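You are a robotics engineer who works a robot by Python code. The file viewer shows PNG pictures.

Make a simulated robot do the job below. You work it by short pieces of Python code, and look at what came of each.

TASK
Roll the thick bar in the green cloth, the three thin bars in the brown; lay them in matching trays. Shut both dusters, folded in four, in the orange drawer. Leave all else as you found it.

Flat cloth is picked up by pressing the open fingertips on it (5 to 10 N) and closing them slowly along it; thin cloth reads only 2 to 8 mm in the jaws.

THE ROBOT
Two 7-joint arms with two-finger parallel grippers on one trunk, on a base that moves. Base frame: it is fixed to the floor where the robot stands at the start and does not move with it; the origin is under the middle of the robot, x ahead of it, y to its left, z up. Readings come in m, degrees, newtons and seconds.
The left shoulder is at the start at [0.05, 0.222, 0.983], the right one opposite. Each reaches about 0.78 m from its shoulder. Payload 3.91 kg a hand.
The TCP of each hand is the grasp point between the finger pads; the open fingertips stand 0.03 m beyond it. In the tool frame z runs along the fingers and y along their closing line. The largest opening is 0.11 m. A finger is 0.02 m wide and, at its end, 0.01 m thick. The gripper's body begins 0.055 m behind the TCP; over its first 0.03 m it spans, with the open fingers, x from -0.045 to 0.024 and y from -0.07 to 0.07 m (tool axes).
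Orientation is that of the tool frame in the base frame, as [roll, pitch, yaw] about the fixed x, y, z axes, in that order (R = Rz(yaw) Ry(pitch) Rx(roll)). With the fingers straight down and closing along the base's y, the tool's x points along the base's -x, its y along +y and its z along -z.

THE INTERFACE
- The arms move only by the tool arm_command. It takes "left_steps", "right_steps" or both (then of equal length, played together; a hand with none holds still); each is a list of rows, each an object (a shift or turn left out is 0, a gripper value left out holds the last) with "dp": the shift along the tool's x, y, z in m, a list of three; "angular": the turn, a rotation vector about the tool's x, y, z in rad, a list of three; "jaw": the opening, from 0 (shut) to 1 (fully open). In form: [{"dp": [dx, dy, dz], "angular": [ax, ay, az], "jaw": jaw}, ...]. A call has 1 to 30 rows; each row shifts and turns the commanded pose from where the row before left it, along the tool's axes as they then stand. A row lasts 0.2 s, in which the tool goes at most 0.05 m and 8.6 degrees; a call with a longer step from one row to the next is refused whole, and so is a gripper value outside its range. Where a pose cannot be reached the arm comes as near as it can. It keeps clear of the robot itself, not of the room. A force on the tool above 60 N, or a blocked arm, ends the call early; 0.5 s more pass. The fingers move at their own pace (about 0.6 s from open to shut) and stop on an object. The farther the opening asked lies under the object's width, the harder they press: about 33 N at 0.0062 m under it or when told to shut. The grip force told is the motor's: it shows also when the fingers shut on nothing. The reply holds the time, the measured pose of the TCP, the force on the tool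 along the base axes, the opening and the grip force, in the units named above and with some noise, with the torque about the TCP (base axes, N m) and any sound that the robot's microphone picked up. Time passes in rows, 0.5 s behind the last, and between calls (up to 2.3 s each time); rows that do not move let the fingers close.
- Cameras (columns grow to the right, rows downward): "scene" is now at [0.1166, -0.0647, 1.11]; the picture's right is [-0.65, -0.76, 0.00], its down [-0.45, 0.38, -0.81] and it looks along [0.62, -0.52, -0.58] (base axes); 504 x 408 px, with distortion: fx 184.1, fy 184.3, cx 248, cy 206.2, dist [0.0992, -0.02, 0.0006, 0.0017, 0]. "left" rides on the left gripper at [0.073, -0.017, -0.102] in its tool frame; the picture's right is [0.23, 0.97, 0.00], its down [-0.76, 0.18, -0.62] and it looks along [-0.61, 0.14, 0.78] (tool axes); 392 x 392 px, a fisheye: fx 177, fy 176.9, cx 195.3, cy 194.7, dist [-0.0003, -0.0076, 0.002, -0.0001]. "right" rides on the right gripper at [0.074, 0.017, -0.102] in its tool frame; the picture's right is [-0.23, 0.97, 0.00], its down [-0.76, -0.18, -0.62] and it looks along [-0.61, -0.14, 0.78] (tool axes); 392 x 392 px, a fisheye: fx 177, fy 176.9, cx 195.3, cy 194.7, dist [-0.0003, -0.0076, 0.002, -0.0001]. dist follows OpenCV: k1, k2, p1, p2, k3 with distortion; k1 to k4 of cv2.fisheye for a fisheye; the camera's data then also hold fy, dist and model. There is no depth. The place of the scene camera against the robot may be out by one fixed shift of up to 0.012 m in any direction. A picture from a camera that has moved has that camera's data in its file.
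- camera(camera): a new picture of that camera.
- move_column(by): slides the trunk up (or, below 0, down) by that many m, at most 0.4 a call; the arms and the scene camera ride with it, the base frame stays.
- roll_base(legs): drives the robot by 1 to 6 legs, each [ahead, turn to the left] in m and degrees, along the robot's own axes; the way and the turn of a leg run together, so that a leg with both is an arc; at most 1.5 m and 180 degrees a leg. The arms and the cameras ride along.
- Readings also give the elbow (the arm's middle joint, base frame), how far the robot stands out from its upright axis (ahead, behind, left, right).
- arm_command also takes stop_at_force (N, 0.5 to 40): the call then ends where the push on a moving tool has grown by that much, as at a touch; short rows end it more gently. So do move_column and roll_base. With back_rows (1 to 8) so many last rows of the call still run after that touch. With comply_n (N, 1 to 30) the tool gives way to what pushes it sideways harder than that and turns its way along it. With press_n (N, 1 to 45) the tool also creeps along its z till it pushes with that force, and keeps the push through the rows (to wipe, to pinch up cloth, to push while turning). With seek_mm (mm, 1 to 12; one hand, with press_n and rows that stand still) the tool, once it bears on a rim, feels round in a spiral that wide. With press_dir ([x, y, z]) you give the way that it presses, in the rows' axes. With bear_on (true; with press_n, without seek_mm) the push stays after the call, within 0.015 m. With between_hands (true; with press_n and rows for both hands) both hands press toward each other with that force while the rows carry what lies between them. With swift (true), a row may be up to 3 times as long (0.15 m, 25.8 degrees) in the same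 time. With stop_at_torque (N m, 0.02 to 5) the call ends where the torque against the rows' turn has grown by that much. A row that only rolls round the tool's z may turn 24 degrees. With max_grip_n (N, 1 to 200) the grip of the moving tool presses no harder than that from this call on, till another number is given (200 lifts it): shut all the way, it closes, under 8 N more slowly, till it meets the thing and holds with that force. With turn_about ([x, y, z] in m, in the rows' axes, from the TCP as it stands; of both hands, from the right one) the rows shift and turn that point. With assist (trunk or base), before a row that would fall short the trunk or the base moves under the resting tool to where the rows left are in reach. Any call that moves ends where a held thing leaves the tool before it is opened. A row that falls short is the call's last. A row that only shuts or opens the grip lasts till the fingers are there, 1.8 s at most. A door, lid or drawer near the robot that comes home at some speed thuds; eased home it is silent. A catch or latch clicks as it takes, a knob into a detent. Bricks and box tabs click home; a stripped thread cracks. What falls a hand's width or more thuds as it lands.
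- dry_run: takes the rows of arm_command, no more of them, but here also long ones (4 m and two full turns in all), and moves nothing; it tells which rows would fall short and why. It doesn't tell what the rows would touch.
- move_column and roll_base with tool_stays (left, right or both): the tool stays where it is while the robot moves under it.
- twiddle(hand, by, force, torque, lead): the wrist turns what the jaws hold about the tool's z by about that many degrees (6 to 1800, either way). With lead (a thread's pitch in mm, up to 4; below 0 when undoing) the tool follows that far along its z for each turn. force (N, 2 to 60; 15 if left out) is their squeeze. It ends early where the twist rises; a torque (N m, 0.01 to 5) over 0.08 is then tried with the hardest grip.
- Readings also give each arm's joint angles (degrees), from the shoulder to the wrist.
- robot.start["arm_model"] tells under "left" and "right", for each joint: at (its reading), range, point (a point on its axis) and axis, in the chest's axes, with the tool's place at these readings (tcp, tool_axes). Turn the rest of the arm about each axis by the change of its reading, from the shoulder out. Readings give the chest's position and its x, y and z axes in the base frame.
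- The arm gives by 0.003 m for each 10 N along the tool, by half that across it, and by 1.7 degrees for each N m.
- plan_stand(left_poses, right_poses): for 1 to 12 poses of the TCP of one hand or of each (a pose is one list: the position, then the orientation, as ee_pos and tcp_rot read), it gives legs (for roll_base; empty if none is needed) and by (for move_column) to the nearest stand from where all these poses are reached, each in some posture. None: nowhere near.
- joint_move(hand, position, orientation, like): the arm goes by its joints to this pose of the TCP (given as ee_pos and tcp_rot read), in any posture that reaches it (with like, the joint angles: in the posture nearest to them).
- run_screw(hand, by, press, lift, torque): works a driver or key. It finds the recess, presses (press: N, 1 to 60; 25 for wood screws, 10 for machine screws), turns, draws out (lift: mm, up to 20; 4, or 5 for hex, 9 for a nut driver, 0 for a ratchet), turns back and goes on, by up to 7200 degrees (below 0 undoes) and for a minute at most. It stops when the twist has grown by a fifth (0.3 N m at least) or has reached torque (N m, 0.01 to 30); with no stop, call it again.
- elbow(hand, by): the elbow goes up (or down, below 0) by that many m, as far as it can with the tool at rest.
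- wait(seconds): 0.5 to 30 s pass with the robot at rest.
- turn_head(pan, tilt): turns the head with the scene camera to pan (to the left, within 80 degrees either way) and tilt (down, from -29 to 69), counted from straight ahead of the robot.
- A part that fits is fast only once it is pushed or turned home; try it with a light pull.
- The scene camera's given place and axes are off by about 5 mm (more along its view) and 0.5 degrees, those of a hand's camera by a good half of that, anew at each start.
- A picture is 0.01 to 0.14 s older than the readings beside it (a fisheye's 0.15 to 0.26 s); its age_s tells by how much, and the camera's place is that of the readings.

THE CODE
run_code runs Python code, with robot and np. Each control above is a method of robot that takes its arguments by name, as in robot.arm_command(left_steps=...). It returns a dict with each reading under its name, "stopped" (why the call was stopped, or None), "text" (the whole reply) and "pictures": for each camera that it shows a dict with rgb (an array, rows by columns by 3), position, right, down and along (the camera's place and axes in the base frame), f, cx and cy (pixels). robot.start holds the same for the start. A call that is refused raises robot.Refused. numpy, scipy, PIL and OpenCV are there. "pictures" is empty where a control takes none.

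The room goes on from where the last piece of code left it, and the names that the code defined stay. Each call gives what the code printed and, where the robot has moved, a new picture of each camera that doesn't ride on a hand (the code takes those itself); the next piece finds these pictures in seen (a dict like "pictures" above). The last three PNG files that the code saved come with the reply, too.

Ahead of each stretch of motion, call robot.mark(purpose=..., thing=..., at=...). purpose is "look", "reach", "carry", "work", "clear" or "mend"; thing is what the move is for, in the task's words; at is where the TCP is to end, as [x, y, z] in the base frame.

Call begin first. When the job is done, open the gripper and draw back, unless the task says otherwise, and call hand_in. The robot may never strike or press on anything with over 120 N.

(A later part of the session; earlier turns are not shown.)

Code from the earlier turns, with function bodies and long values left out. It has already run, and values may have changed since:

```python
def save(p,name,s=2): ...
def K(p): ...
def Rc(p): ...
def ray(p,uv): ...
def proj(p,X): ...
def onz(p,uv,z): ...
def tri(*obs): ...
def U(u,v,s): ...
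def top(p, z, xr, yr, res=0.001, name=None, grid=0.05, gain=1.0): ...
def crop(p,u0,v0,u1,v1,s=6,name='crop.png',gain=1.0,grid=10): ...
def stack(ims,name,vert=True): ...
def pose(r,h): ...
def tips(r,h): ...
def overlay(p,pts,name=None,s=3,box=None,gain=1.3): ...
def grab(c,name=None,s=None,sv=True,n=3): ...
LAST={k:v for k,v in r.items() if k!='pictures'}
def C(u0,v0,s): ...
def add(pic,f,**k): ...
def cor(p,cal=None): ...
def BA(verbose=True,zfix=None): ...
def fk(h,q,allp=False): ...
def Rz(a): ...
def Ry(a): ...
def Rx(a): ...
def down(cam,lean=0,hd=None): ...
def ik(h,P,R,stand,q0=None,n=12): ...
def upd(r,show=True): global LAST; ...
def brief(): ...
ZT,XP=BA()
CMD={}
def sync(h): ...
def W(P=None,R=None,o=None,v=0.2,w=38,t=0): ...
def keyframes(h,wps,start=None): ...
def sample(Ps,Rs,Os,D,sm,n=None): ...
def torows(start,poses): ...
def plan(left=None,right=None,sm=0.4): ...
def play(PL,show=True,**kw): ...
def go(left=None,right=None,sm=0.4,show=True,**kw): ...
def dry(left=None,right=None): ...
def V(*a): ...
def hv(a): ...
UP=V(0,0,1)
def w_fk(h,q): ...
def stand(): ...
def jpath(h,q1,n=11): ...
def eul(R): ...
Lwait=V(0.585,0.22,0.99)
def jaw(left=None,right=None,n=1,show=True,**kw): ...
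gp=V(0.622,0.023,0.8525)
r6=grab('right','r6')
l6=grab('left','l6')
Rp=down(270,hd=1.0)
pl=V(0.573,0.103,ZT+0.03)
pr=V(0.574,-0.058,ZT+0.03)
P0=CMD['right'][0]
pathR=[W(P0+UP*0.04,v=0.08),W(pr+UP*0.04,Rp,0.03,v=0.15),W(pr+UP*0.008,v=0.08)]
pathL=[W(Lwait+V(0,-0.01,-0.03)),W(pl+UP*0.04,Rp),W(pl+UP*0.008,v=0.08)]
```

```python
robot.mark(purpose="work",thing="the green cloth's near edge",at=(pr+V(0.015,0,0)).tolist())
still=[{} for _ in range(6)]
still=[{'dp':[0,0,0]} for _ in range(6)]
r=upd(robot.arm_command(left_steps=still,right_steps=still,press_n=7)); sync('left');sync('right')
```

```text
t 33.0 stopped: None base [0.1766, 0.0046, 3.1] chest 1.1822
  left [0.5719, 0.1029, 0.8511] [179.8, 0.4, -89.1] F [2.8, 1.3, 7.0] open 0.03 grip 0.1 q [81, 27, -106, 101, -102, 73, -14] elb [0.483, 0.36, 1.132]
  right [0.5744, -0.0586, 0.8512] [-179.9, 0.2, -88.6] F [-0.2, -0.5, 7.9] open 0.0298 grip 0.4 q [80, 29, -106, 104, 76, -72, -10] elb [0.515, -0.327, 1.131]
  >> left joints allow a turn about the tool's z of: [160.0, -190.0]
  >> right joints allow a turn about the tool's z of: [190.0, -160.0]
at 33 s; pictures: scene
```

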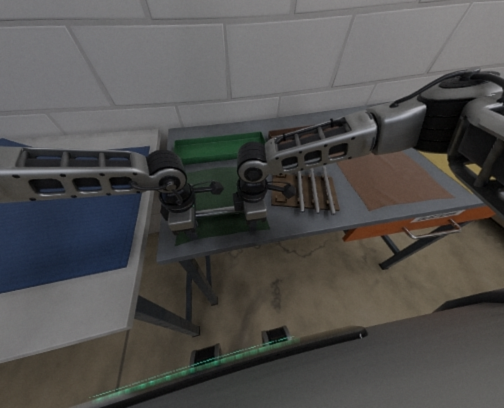

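```python
def pinch(shift,press=7,step=0.005,pre=0):
    """shift: dict hand-> world vector by which the TCP moves while closing"""
    n=int(np.ceil(max(CMD[h][2] for h in shift)/step-1e-6)); a={}
    for h,s in shift.items():
        R=CMD[h][1]; o=CMD[h][2]
        a[h+'_steps']=[{'dp':[0,0,0]} for _ in range(pre)]+[{'dp':(R.T@np.array(s,float)/n).tolist(),'jaw':float(max(0,o*(1-(i+1)/n))/0.11)} for i in range(n)]+[{'dp':[0,0,0],'jaw':0}]
        CMD[h][2]=0
    r=upd(robot.arm_command(**a,press_n=press))
    for h in shift: sync(h)
    return r
pinch({'left':V(0.013,0,0),'right':V(0.013,0,0)})
r9=grab('right','r9'); l9=grab('left','l9')
```

```text
t 34.6 stopped: None base [0.1766, 0.0046, 3.1] chest 1.1821
  left [0.5844, 0.1034, 0.8511] [179.6, 0.1, -89.3] F [-2.6, 0.2, 8.7] open 0.0017 grip 33.4 q [81, 26, -105, 98, -101, 72, -17] elb [0.484, 0.357, 1.132]
  right [0.5875, -0.0579, 0.8512] [179.8, -0.1, -88.5] F [-2.4, -1.0, 6.6] open 0.0017 grip 33.1 q [80, 28, -105, 100, 78, -73, -13] elb [0.516, -0.322, 1.131]
  >> left joints allow a turn about the tool's z of: [150.0, -190.0]
  >> right joints allow a turn about the tool's z of: [190.0, -160.0]
at 35 s; pictures: scene, r9.png, l9.png
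```

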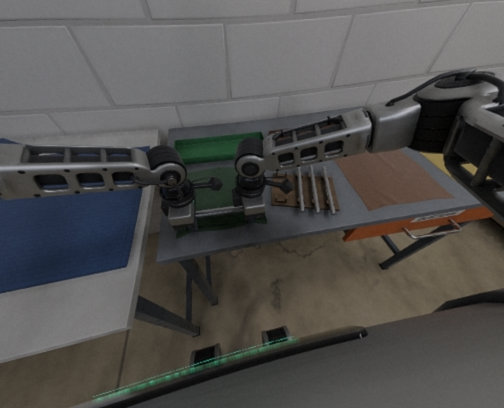

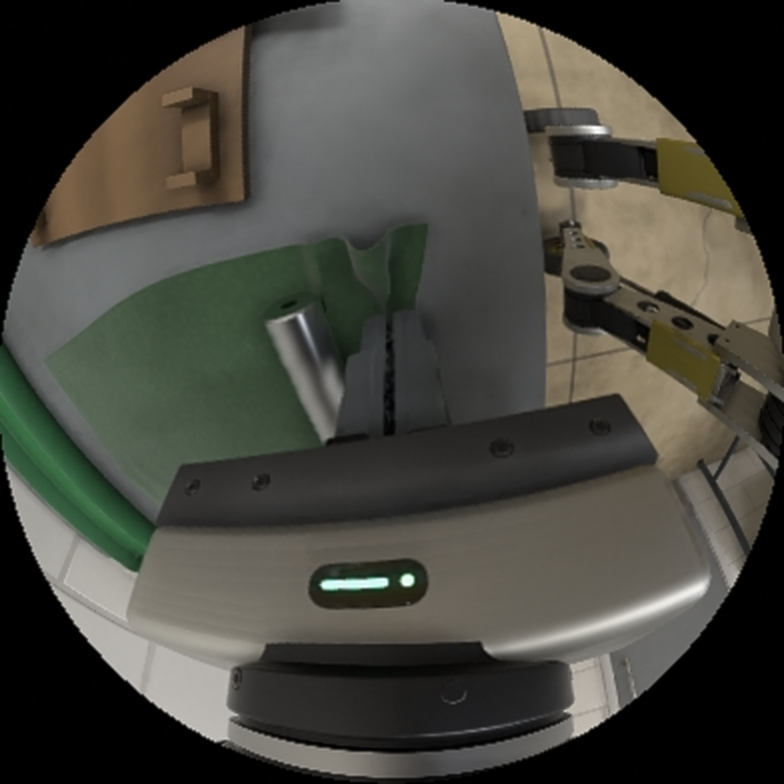

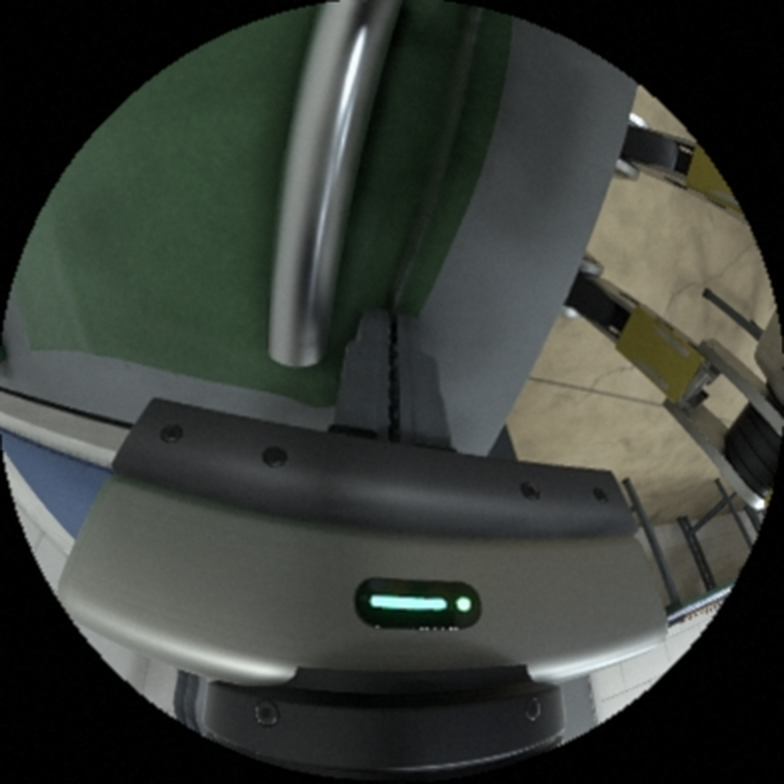

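```python
def tipW(tip,R,**k): return W(np.array(tip)-R[:,2]*0.03,R,**k)
def flap(h,pts,cam=270,hd=1.0,v=0.045):
    P,R,_=CMD[h]; t0=P+R[:,2]*0.03; f=hv(hd)
    return [tipW(V(*(t0+f*dx)[:2],z),down(cam,ln,hd),v=v) for dx,z,ln in pts]
pts=[(0.007,0.838,0),(0.020,0.853,0),(0.046,0.855,-5),(0.074,0.852,-12)]
pL,pR=flap('left',pts),flap('right',pts)
dry(left=pL,right=pR)
robot.mark(purpose="work",thing="the green cloth's edge, over the thick bar",at=pR[-1]['P'].tolist())
go(left=pL,right=pR,sm=0.3)
r10=grab('right','r10'); l10=grab('left','l10')
```

```text
every row is in reach
t 37.7 stopped: None base [0.1766, 0.0046, 3.1] chest 1.1821
  left [0.6648, 0.1052, 0.8794] [168.3, 0.2, -88.8] F [2.0, -0.8, 2.6] open 0.0017 grip 33.5 q [81, 15, -99, 66, -84, 84, -42] elb [0.504, 0.303, 1.134]
  right [0.6674, -0.0573, 0.8784] [168.3, 0.2, -89.2] F [-0.2, -1.1, -1.0] open 0.0017 grip 32.7 q [80, 19, -98, 70, 95, -84, -37] elb [0.53, -0.276, 1.132]
  >> left joints allow a turn about the tool's z of: [130.0, -210.0]
  >> right joints allow a turn about the tool's z of: [210.0, -130.0]
at 38 s; pictures: scene, r10.png, l10.png
```

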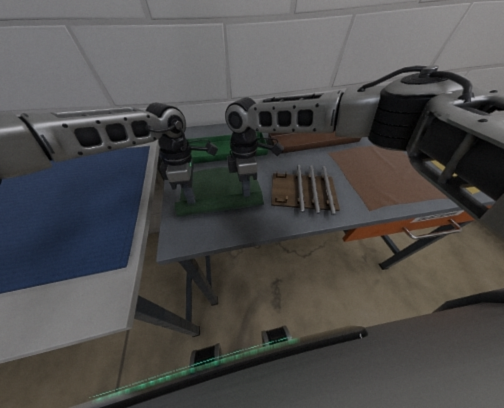

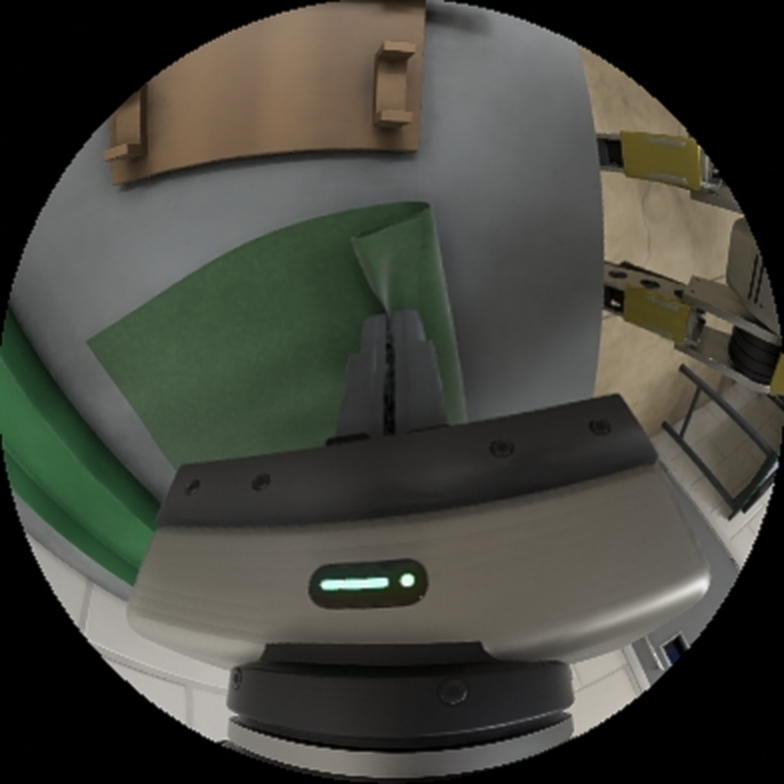

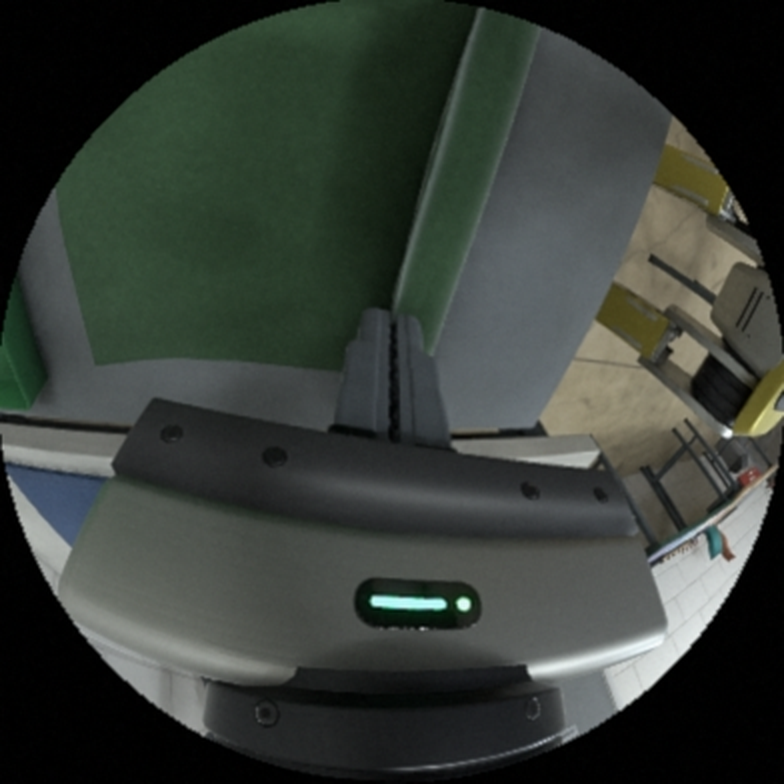

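```python
stack([crop(r10,130,80,260,220,6,None,1.4),crop(l10,160,0,290,190,5,None,1.4)],'a.png',False)
s10=grab('scene','s10',sv=False)
crop(s10,160,150,290,230,10,'b.png',1.8)
stack([top(cor(r10),0.835,(0.58,0.75),(-0.15,0.0),0.0003,grid=0.01,gain=1.4),top(cor(l10),0.835,(0.58,0.75),(0.0,0.17),0.0003,grid=0.01,gain=1.4)][::-1],'c.png',False)
```

```text
at 38 s; pictures: a.png, b.png, c.png
```

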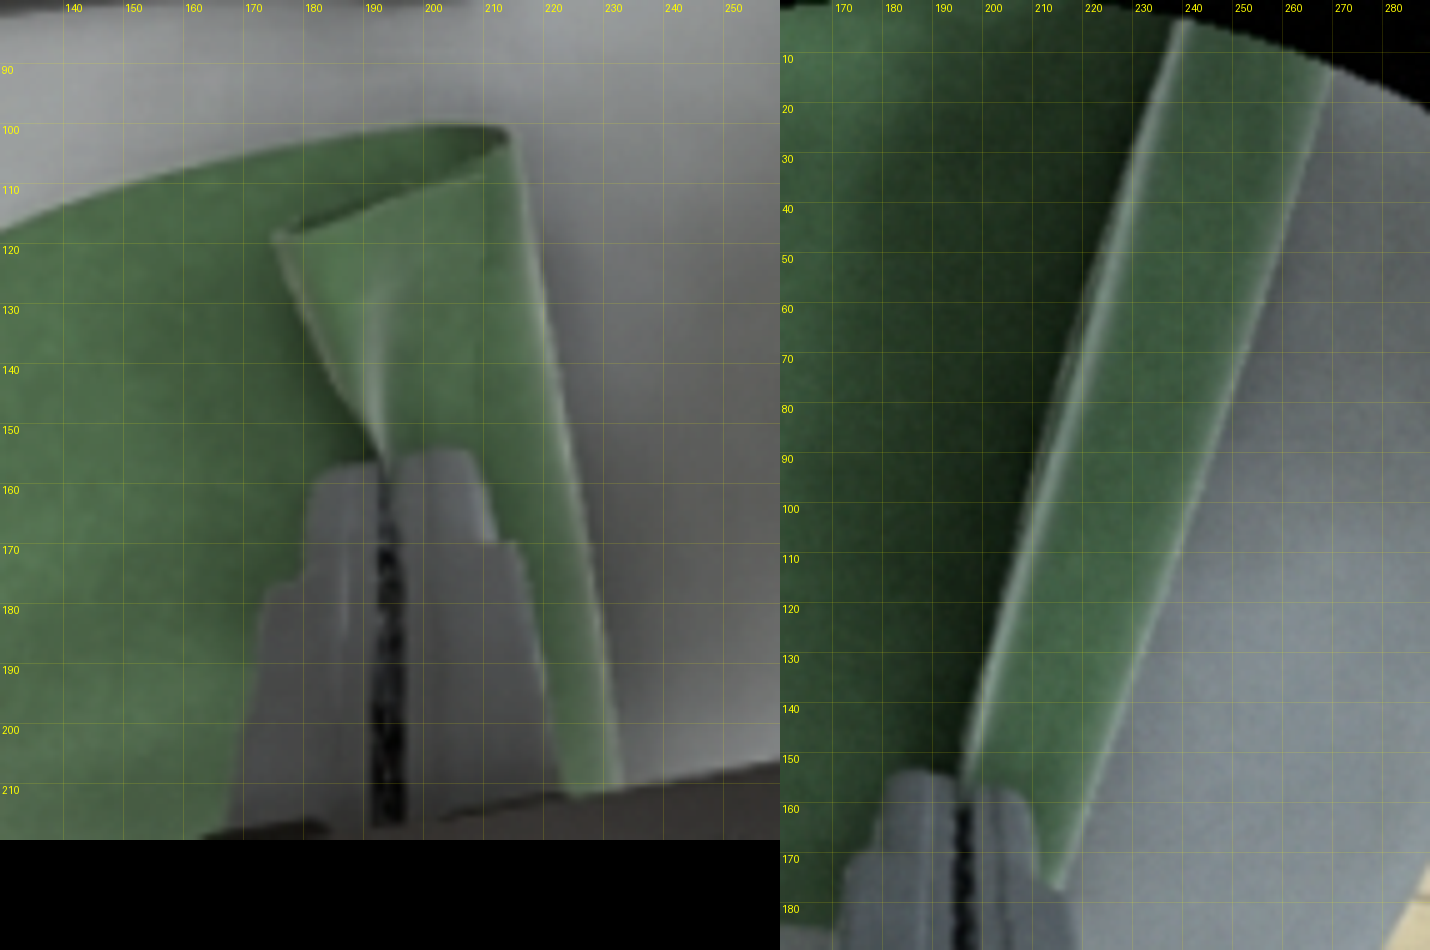

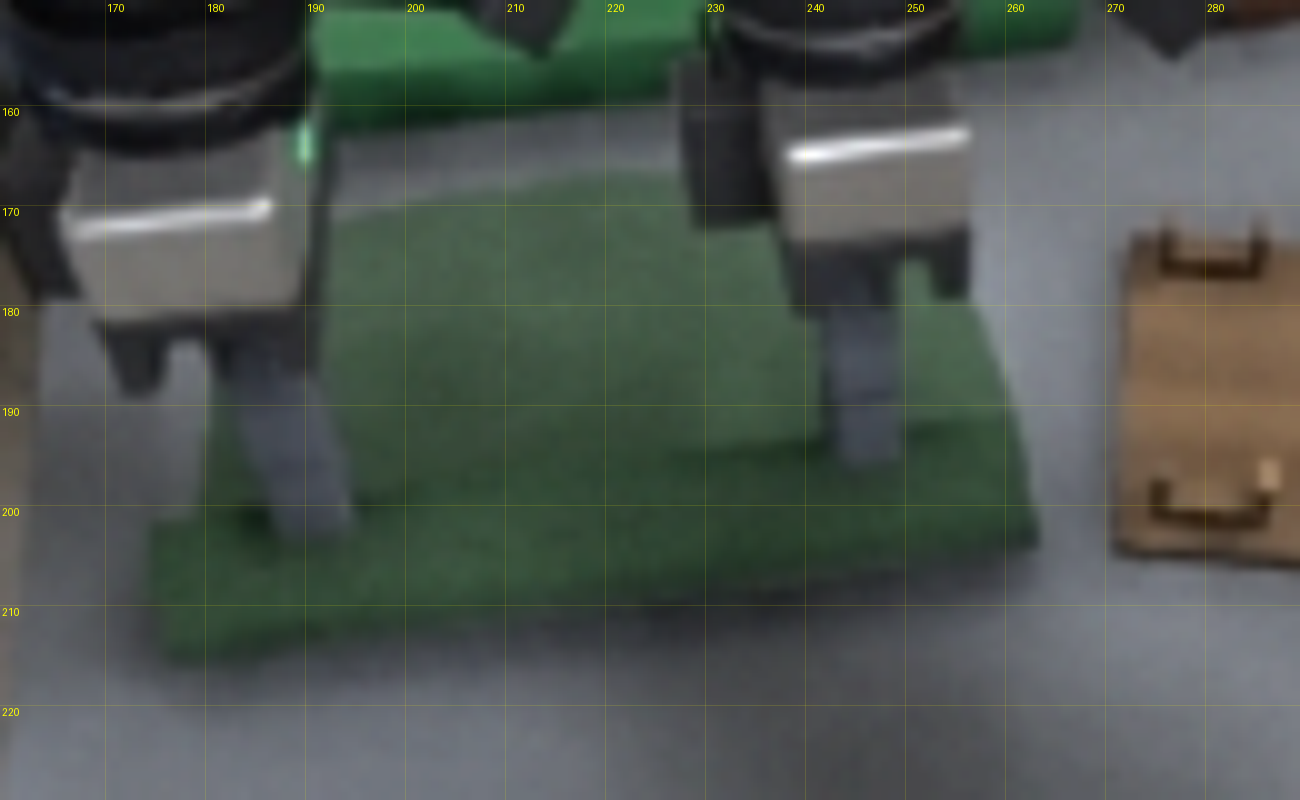

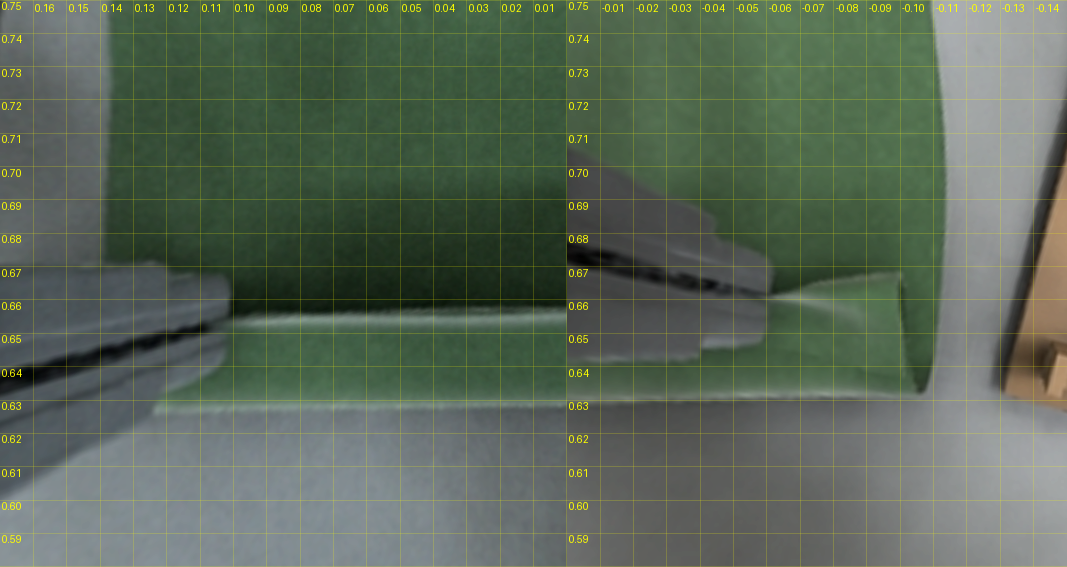

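```python
robot.mark(purpose="clear",thing="the green cloth's edge",at=(CMD['right'][0]+V(0,0,0.05)).tolist())
jaw(left=0.014,right=0.014,n=2,show=False)
Lside=V(0.70,0.215,0.93); RLside=Rx(-50)@down(270,hd=1.0)
print(RLside[:,2])
PL,PR=CMD['left'][0],CMD['right'][0]
pL=[W(PL+V(0.008,0,0.03),v=0.06),W(Lside,RLside,0.03)]
pR=[W(PR+V(0.008,0,0.03),v=0.06),W(V(0.63,-0.03,0.93),down(310,25,1.0),0.07)]
dry(left=pL,right=pR+[W([0.635,0.023,0.89],down(360,68,1.0)),W([0.635,0.023,0.865]),W([0.73,0.023,0.85]),W([0.86,0.023,0.85])])
```

```text
[ 0.     -0.766  -0.6428]
Traceback (most recent call last):
  File "code29", line 9, in <module>
    dry(left=pL,right=pR+[W([0.635,0.023,0.89],down(360,68,1.0)),W([0.635,0.023,0.865]),W([0.73,0.023,0.85]),W([0.86,0.023,0.85])])
    ~~~^^^^^^^^^^^^^^^^^^^^^^^^^^^^^^^^^^^^^^^^^^^^^^^^^^^^^^^^^^^^^^^^^^^^^^^^^^^^^^^^^^^^^^^^^^^^^^^^^^^^^^^^^^^^^^^^^^^^^^^^^^^^
  File "code16", line 60, in dry
    print(robot.dry_run(**a)['text'])
          ~~~~~~~~~~~~~^^^^^
Refused: give rows for one hand, or as many for the one as for the other
at 39 s; pictures: scene
```

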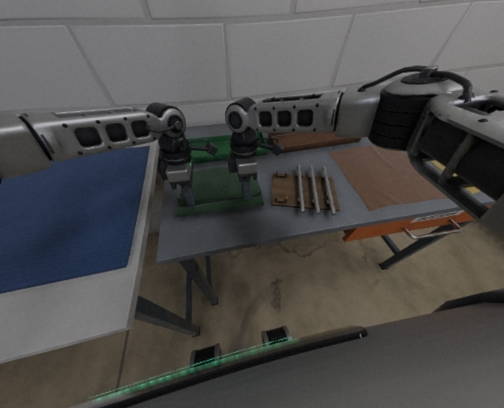

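```python
def dry(left=None,right=None):
    a={}
    for h,w in(('left',left),('right',right)):
        if w:
            Ps,Rs,Os,D=keyframes(h,w); a[h+'_steps']=[{k:v for k,v in q.items() if k!='jaw'} for q in torows(CMD[h],list(zip(Ps,Rs,Os))[1:])]
    n=max(len(v) for v in a.values())
    for k in a: a[k]+=[{'dp':[0,0,0]}]*(n-len(a[k]))
    print(robot.dry_run(**a)['text'])
dry(left=pL,right=pR+[W([0.635,0.023,0.89],down(360,68,1.0)),W([0.635,0.023,0.865]),W([0.73,0.023,0.85]),W([0.86,0.023,0.85])])
r11=grab('right','r11'); l11=grab('left','l11')
```

```text
every row is in reach
at 39 s; pictures: scene, r11.png, l11.png
```

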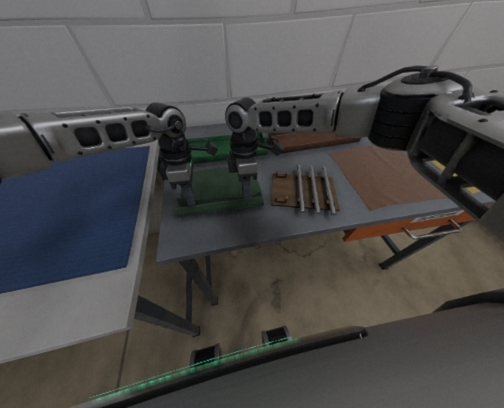

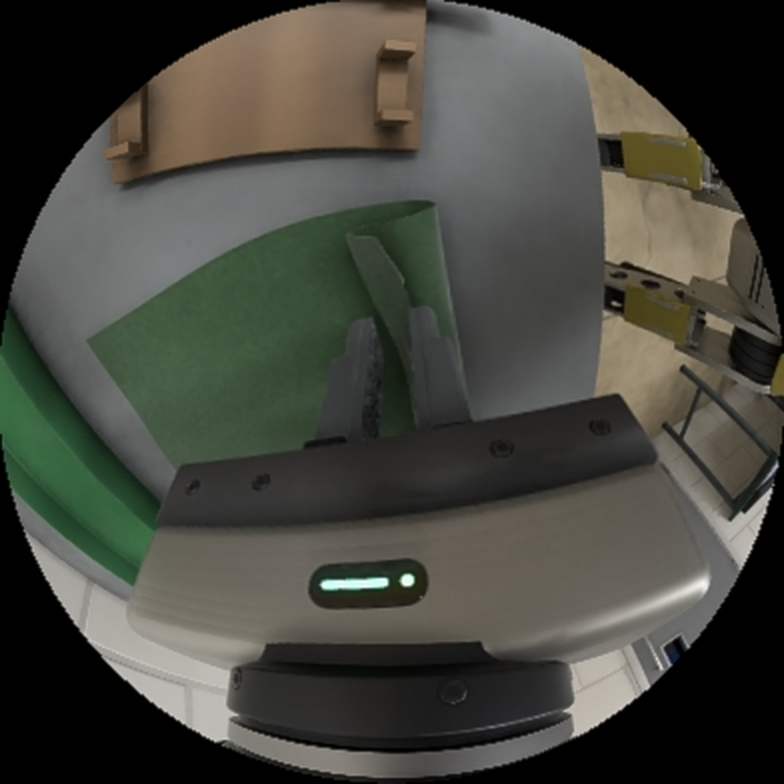

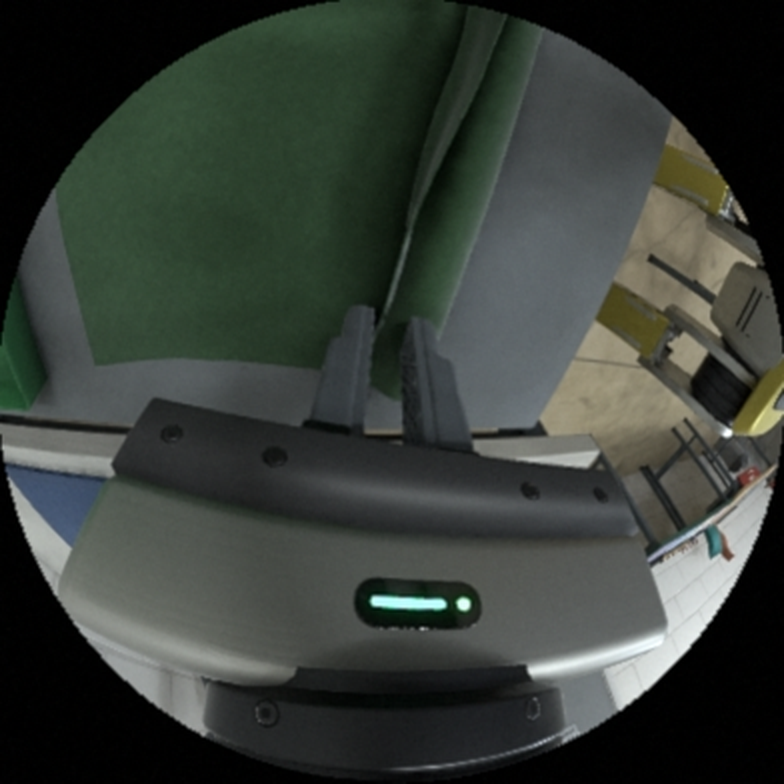

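```python
stack([crop(r11,150,85,250,230,7,None,1.6),crop(l11,165,0,285,205,5,None,1.6)],'a.png',False)
s11=grab('scene','s11',sv=False)
crop(s11,160,170,290,230,10,'b.png',2.2)
```

```text
at 39 s; pictures: a.png, b.png
```

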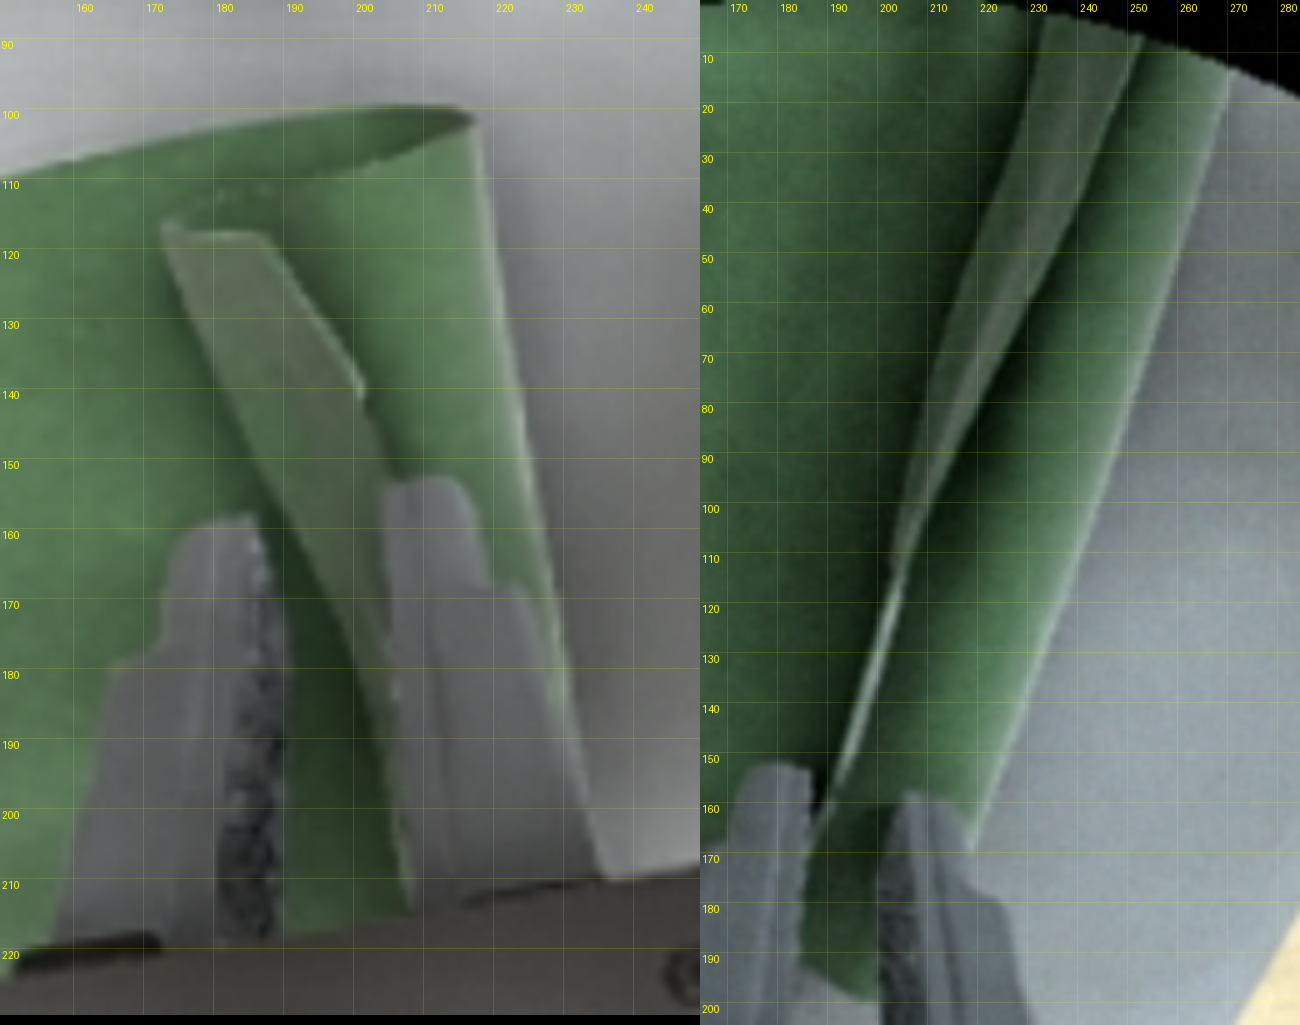

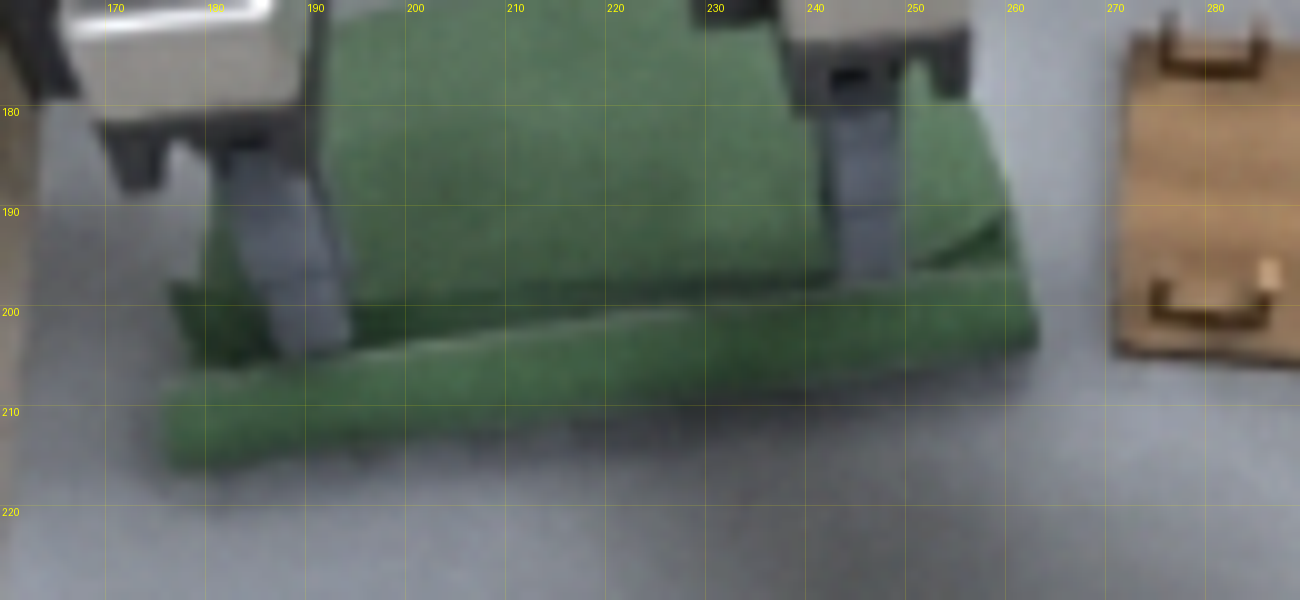

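```python
def rollpose(cx,cy,cz,r,al,zc,hd=1.0,gap=0):
    R=down(360,90-al,hd); f=R[:,2]; n=R[:,0]
    return V(cx,cy,cz)+n*(r+0.01+gap)-f*zc,R
P1,Rr=rollpose(0.643,0.023,0.8338,0.014,22,0.023,gap=0.012)
print(P1)
pR=[W(PR+V(0.008,0,0.03),v=0.06),W(V(0.635,-0.02,0.93),down(315,34,1.0),0.07),W(P1+V(0,0,0.02),Rr,0.11),W(P1,v=0.06)]
pL=[W(PL+V(0.008,0,0.03),v=0.06),W(Lside,RLside,0.03),W(t=0.2),W(t=0.1)]
robot.mark(purpose="reach",thing="the green roll",at=P1.tolist())
go(left=pL,right=pR)
r12=grab('right','r12'); l12=grab('left','l12')
```

```text
[0.6352 0.0229 0.8758]
t 43.7 stopped: None base [0.1766, 0.0046, 3.1] chest 1.1829
  left [0.7002, 0.2156, 0.9286] [179.0, -49.8, -88.2] F [0.0, -2.1, -1.8] open 0.0302 grip 0.0 q [66, 43, -73, 65, -56, 72, -83] elb [0.422, 0.429, 1.093]
  right [0.6352, 0.0218, 0.8727] [-179.9, -68.2, 0.7] F [-3.7, 3.2, 1.9] open 0.1099 grip 0.0 q [82, 1, -132, 102, 11, -94, -46] elb [0.535, -0.19, 1.127]
  >> left joints allow a turn about the tool's z of: [90.0, -280.0]
  >> right joints allow a turn about the tool's z of: [290.0, -140.0]
at 44 s; pictures: scene, r12.png, l12.png
```

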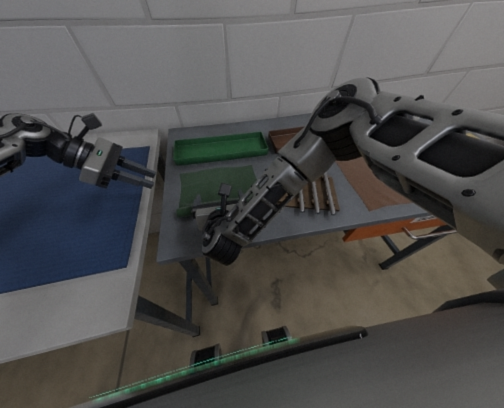

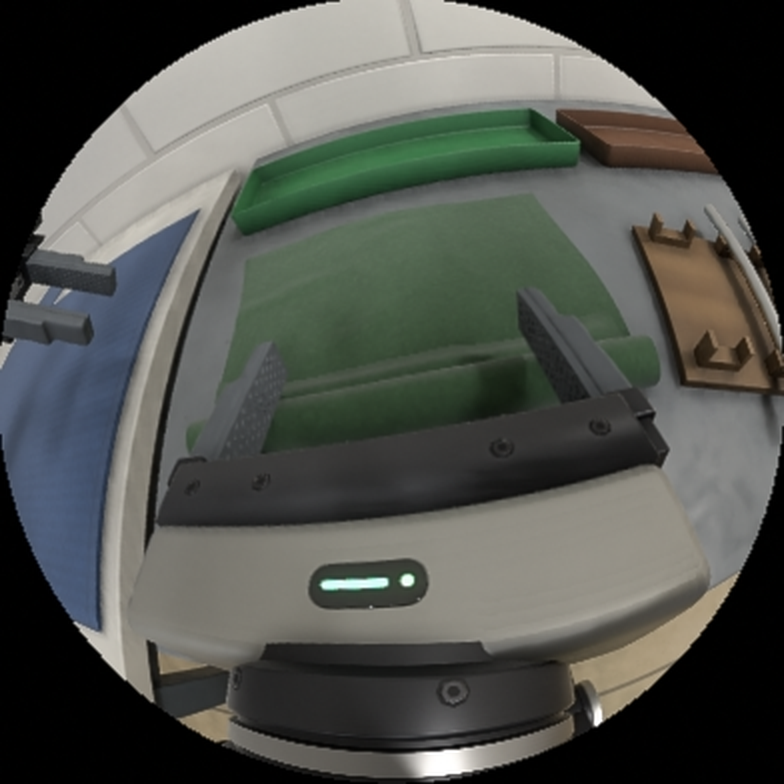

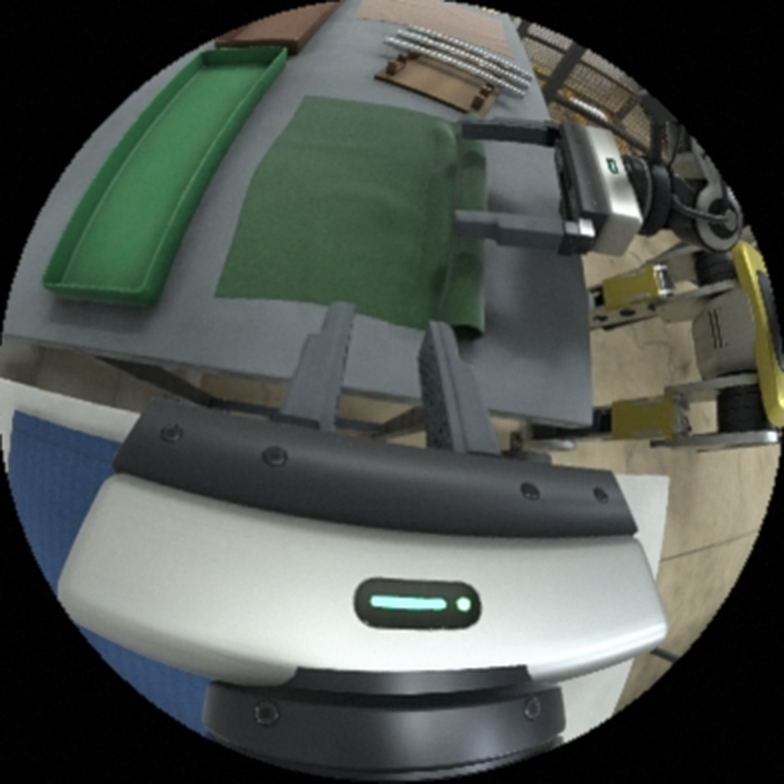

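```python
def ring(cx,y,cz,r,n=12): return [V(cx+r*np.cos(a),y,cz+r*np.sin(a)) for a in np.linspace(0,2*np.pi,n,endpoint=False)]
stack([overlay(cor(l12),ring(0.641,0.155,0.8338,0.014)+list(tips(LAST,'right')),None,7,(180,45,300,190),1.5),crop(r12,80,135,345,235,3,None,1.4)],'a.png',False)
```

```text
at 44 s; pictures: a.png
```

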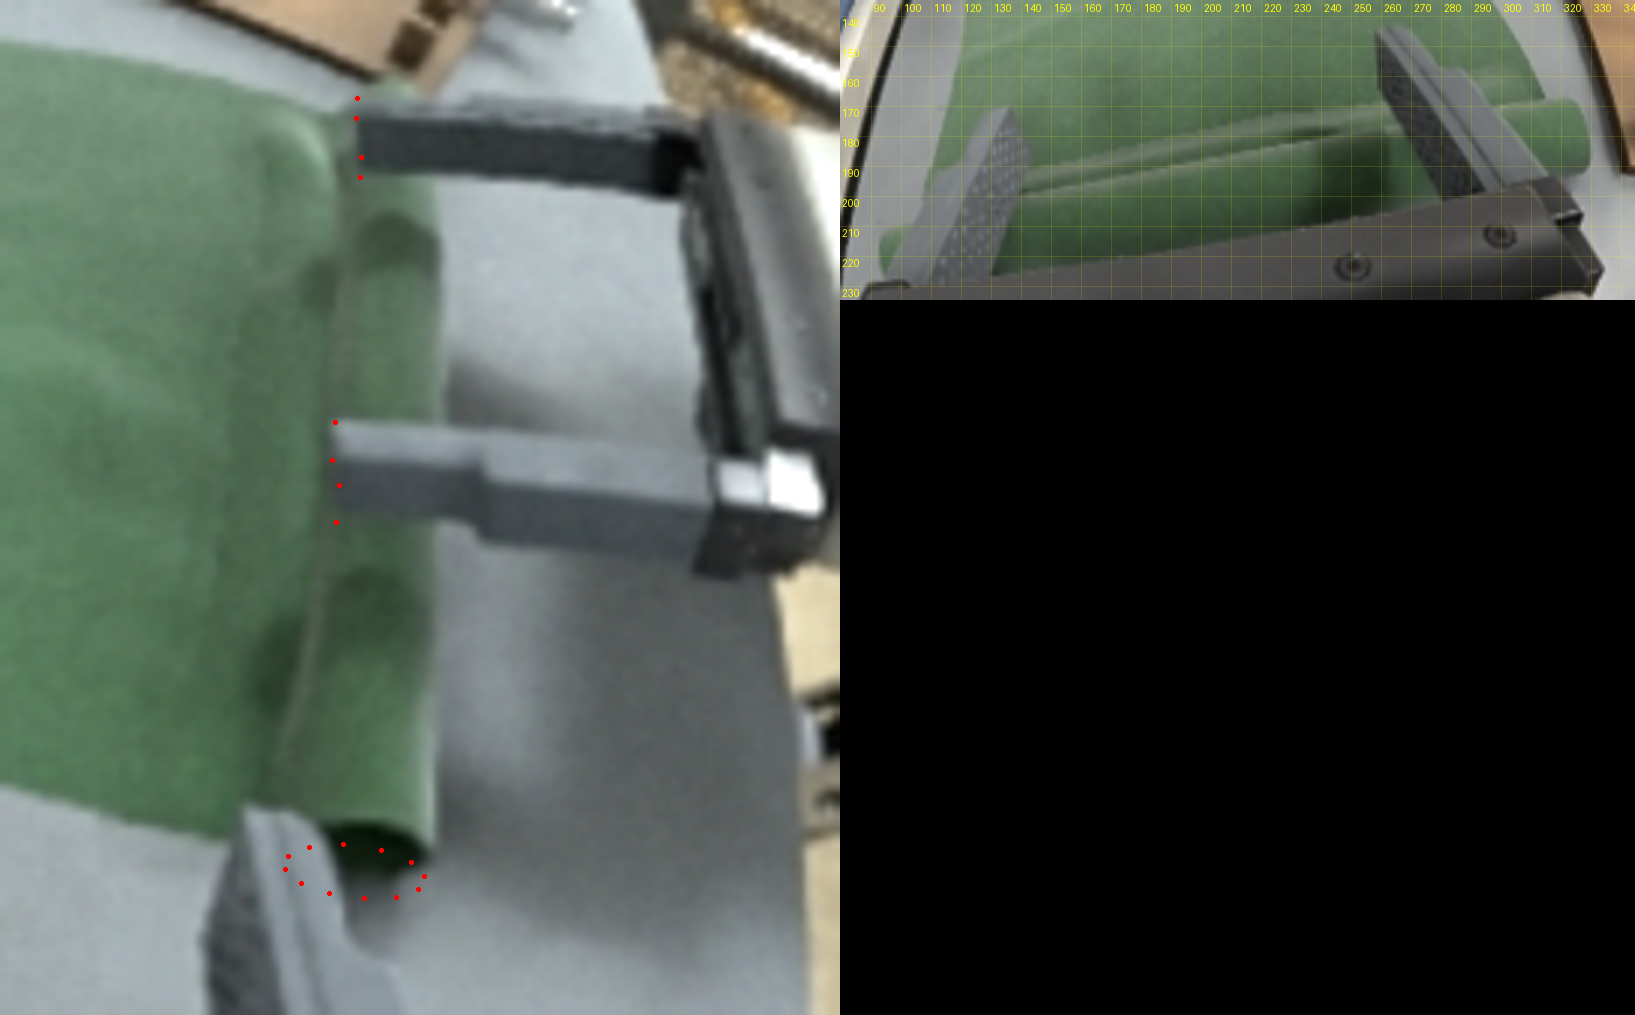

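```python
def stroke(h,d,al,press=6,pre=4,n=10):
    a=np.radians(al); w=np.sin(np.linspace(0,np.pi,n+2)[1:-1])**0.5; w/=w.sum()
    rows=[{'dp':[0,0,0]} for _ in range(pre)]+[{'dp':[float(d*np.sin(a)*k),0,float(d*(1+np.cos(a))*k)]} for k in w]
    r=upd(robot.arm_command(**{h+'_steps':rows},press_n=press,press_dir=[-1,0,0])); sync(h); return r
robot.mark(purpose="work",thing="the thick bar in the green cloth",at=[0.715,0.024,0.848])
upd(robot.arm_command(right_steps=[{'dp':[0,0,0]}]*4,press_n=6,press_dir=[-1,0,0])); sync('right')
stroke('right',0.042,22,pre=0)
r13=grab('right','r13'); l13=grab('left','l13',sv=False)
crop(l13,140,45,290,190,7,'a.png',1.5)
```

```text
t 44.8 stopped: None base [0.1766, 0.0046, 3.1] chest 1.1829
  left [0.7002, 0.2154, 0.9285] [179.0, -49.8, -88.2] F [0.4, -0.4, -1.1] open 0.0302 grip 0.1 q [66, 43, -73, 65, -56, 72, -83] elb [0.422, 0.429, 1.093]
  right [0.6321, 0.0221, 0.8654] [-179.9, -68.1, 0.8] F [-3.2, 3.2, 1.8] open 0.1099 grip 0.0 q [81, 1, -132, 102, 10, -94, -46] elb [0.534, -0.188, 1.121]
  >> right joints allow a turn about the tool's z of: [290.0, -140.0]
t 47.2 stopped: None base [0.1766, 0.0046, 3.1] chest 1.1828
  left [0.6999, 0.2154, 0.9286] [179.0, -49.9, -88.3] F [-1.2, -1.4, 0.9] open 0.0302 grip 0.0 q [66, 43, -73, 65, -56, 72, -83] elb [0.422, 0.429, 1.093]
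  right [0.712, 0.0234, 0.8455] [179.7, -68.1, 1.1] F [-0.5, 5.2, 9.3] open 0.1099 grip 0.2 q [79, 1, -132, 84, 9, -78, -49] elb [0.532, -0.189, 1.114]
  >> right joints allow a turn about the tool's z of: [290.0, -130.0]
at 47 s; pictures: scene, r13.png, a.png
```

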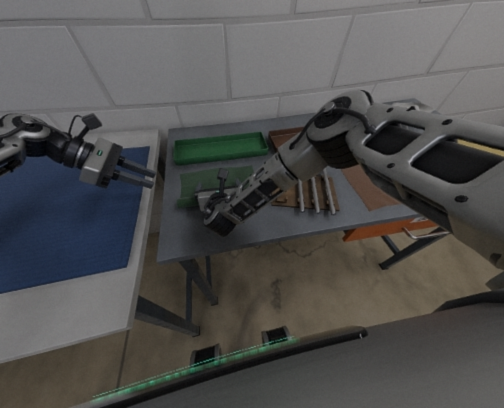

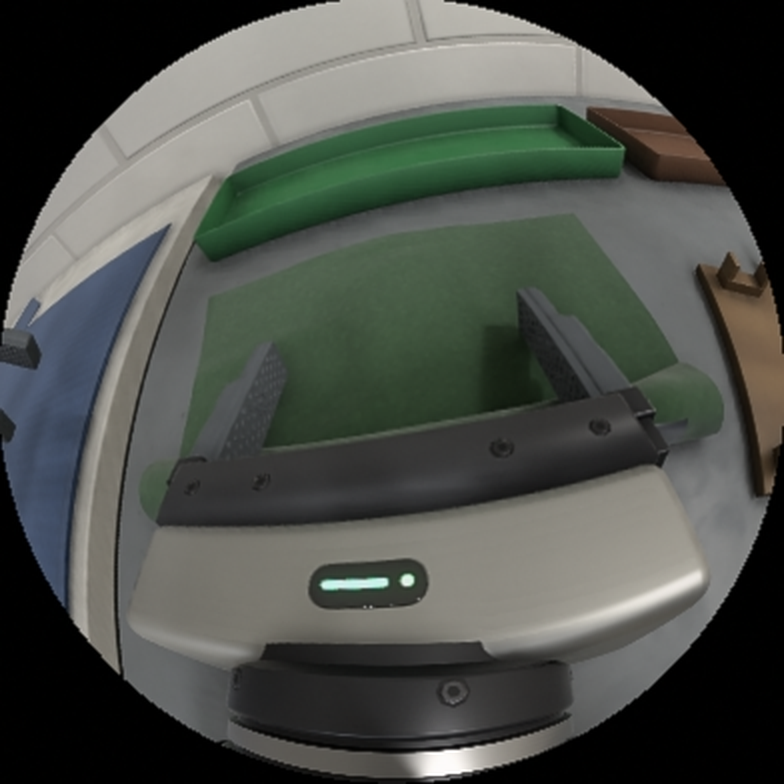

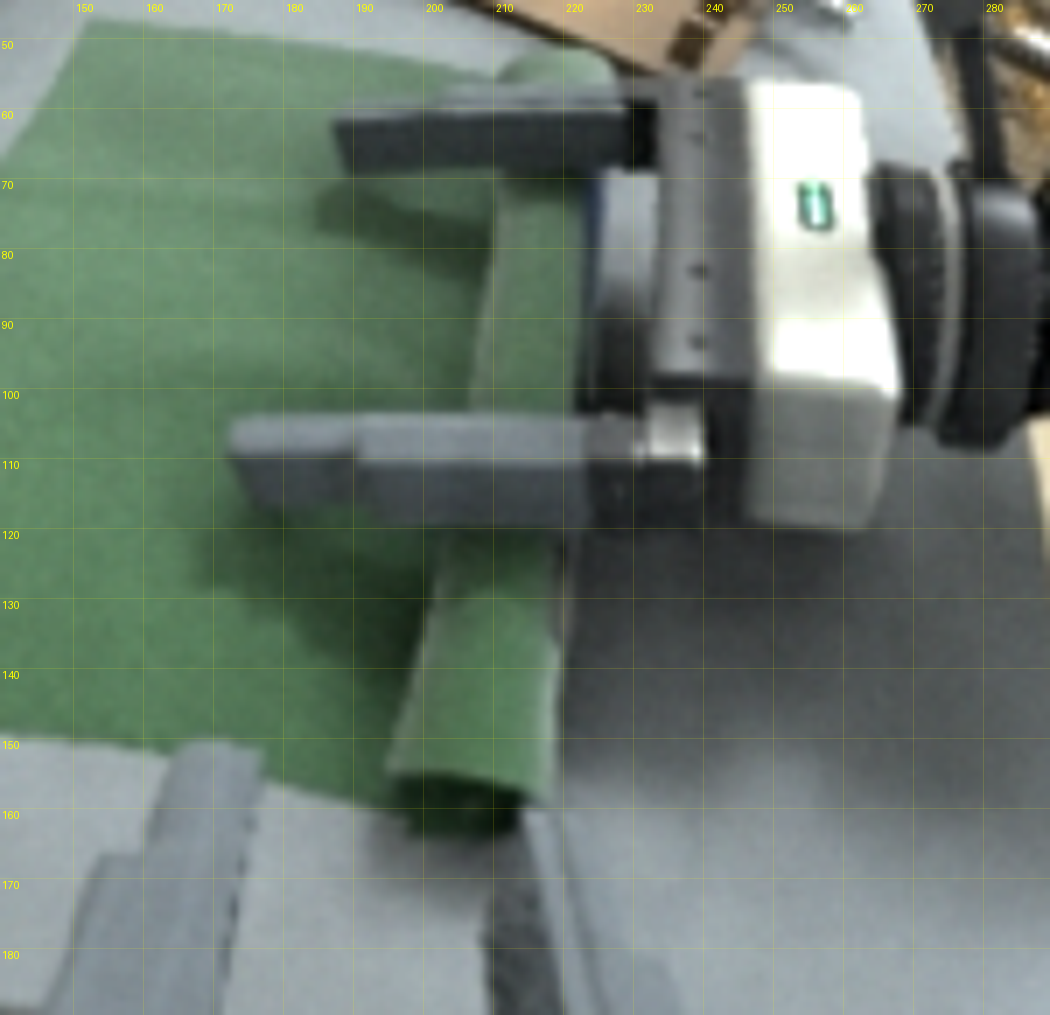

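```python
stack([top(cor(l13),0.838,(0.60,0.80),(-0.13,0.18),0.0004,grid=0.01,gain=1.4),top(cor(l12),0.838,(0.60,0.80),(-0.13,0.18),0.0004,grid=0.01,gain=1.4)],'a.png',False)
top(cor(r13),0.835,(0.62,0.9),(-0.14,0.19),0.0004,'b.png',grid=0.02,gain=1.3)
```

```text
at 47 s; pictures: a.png, b.png
```

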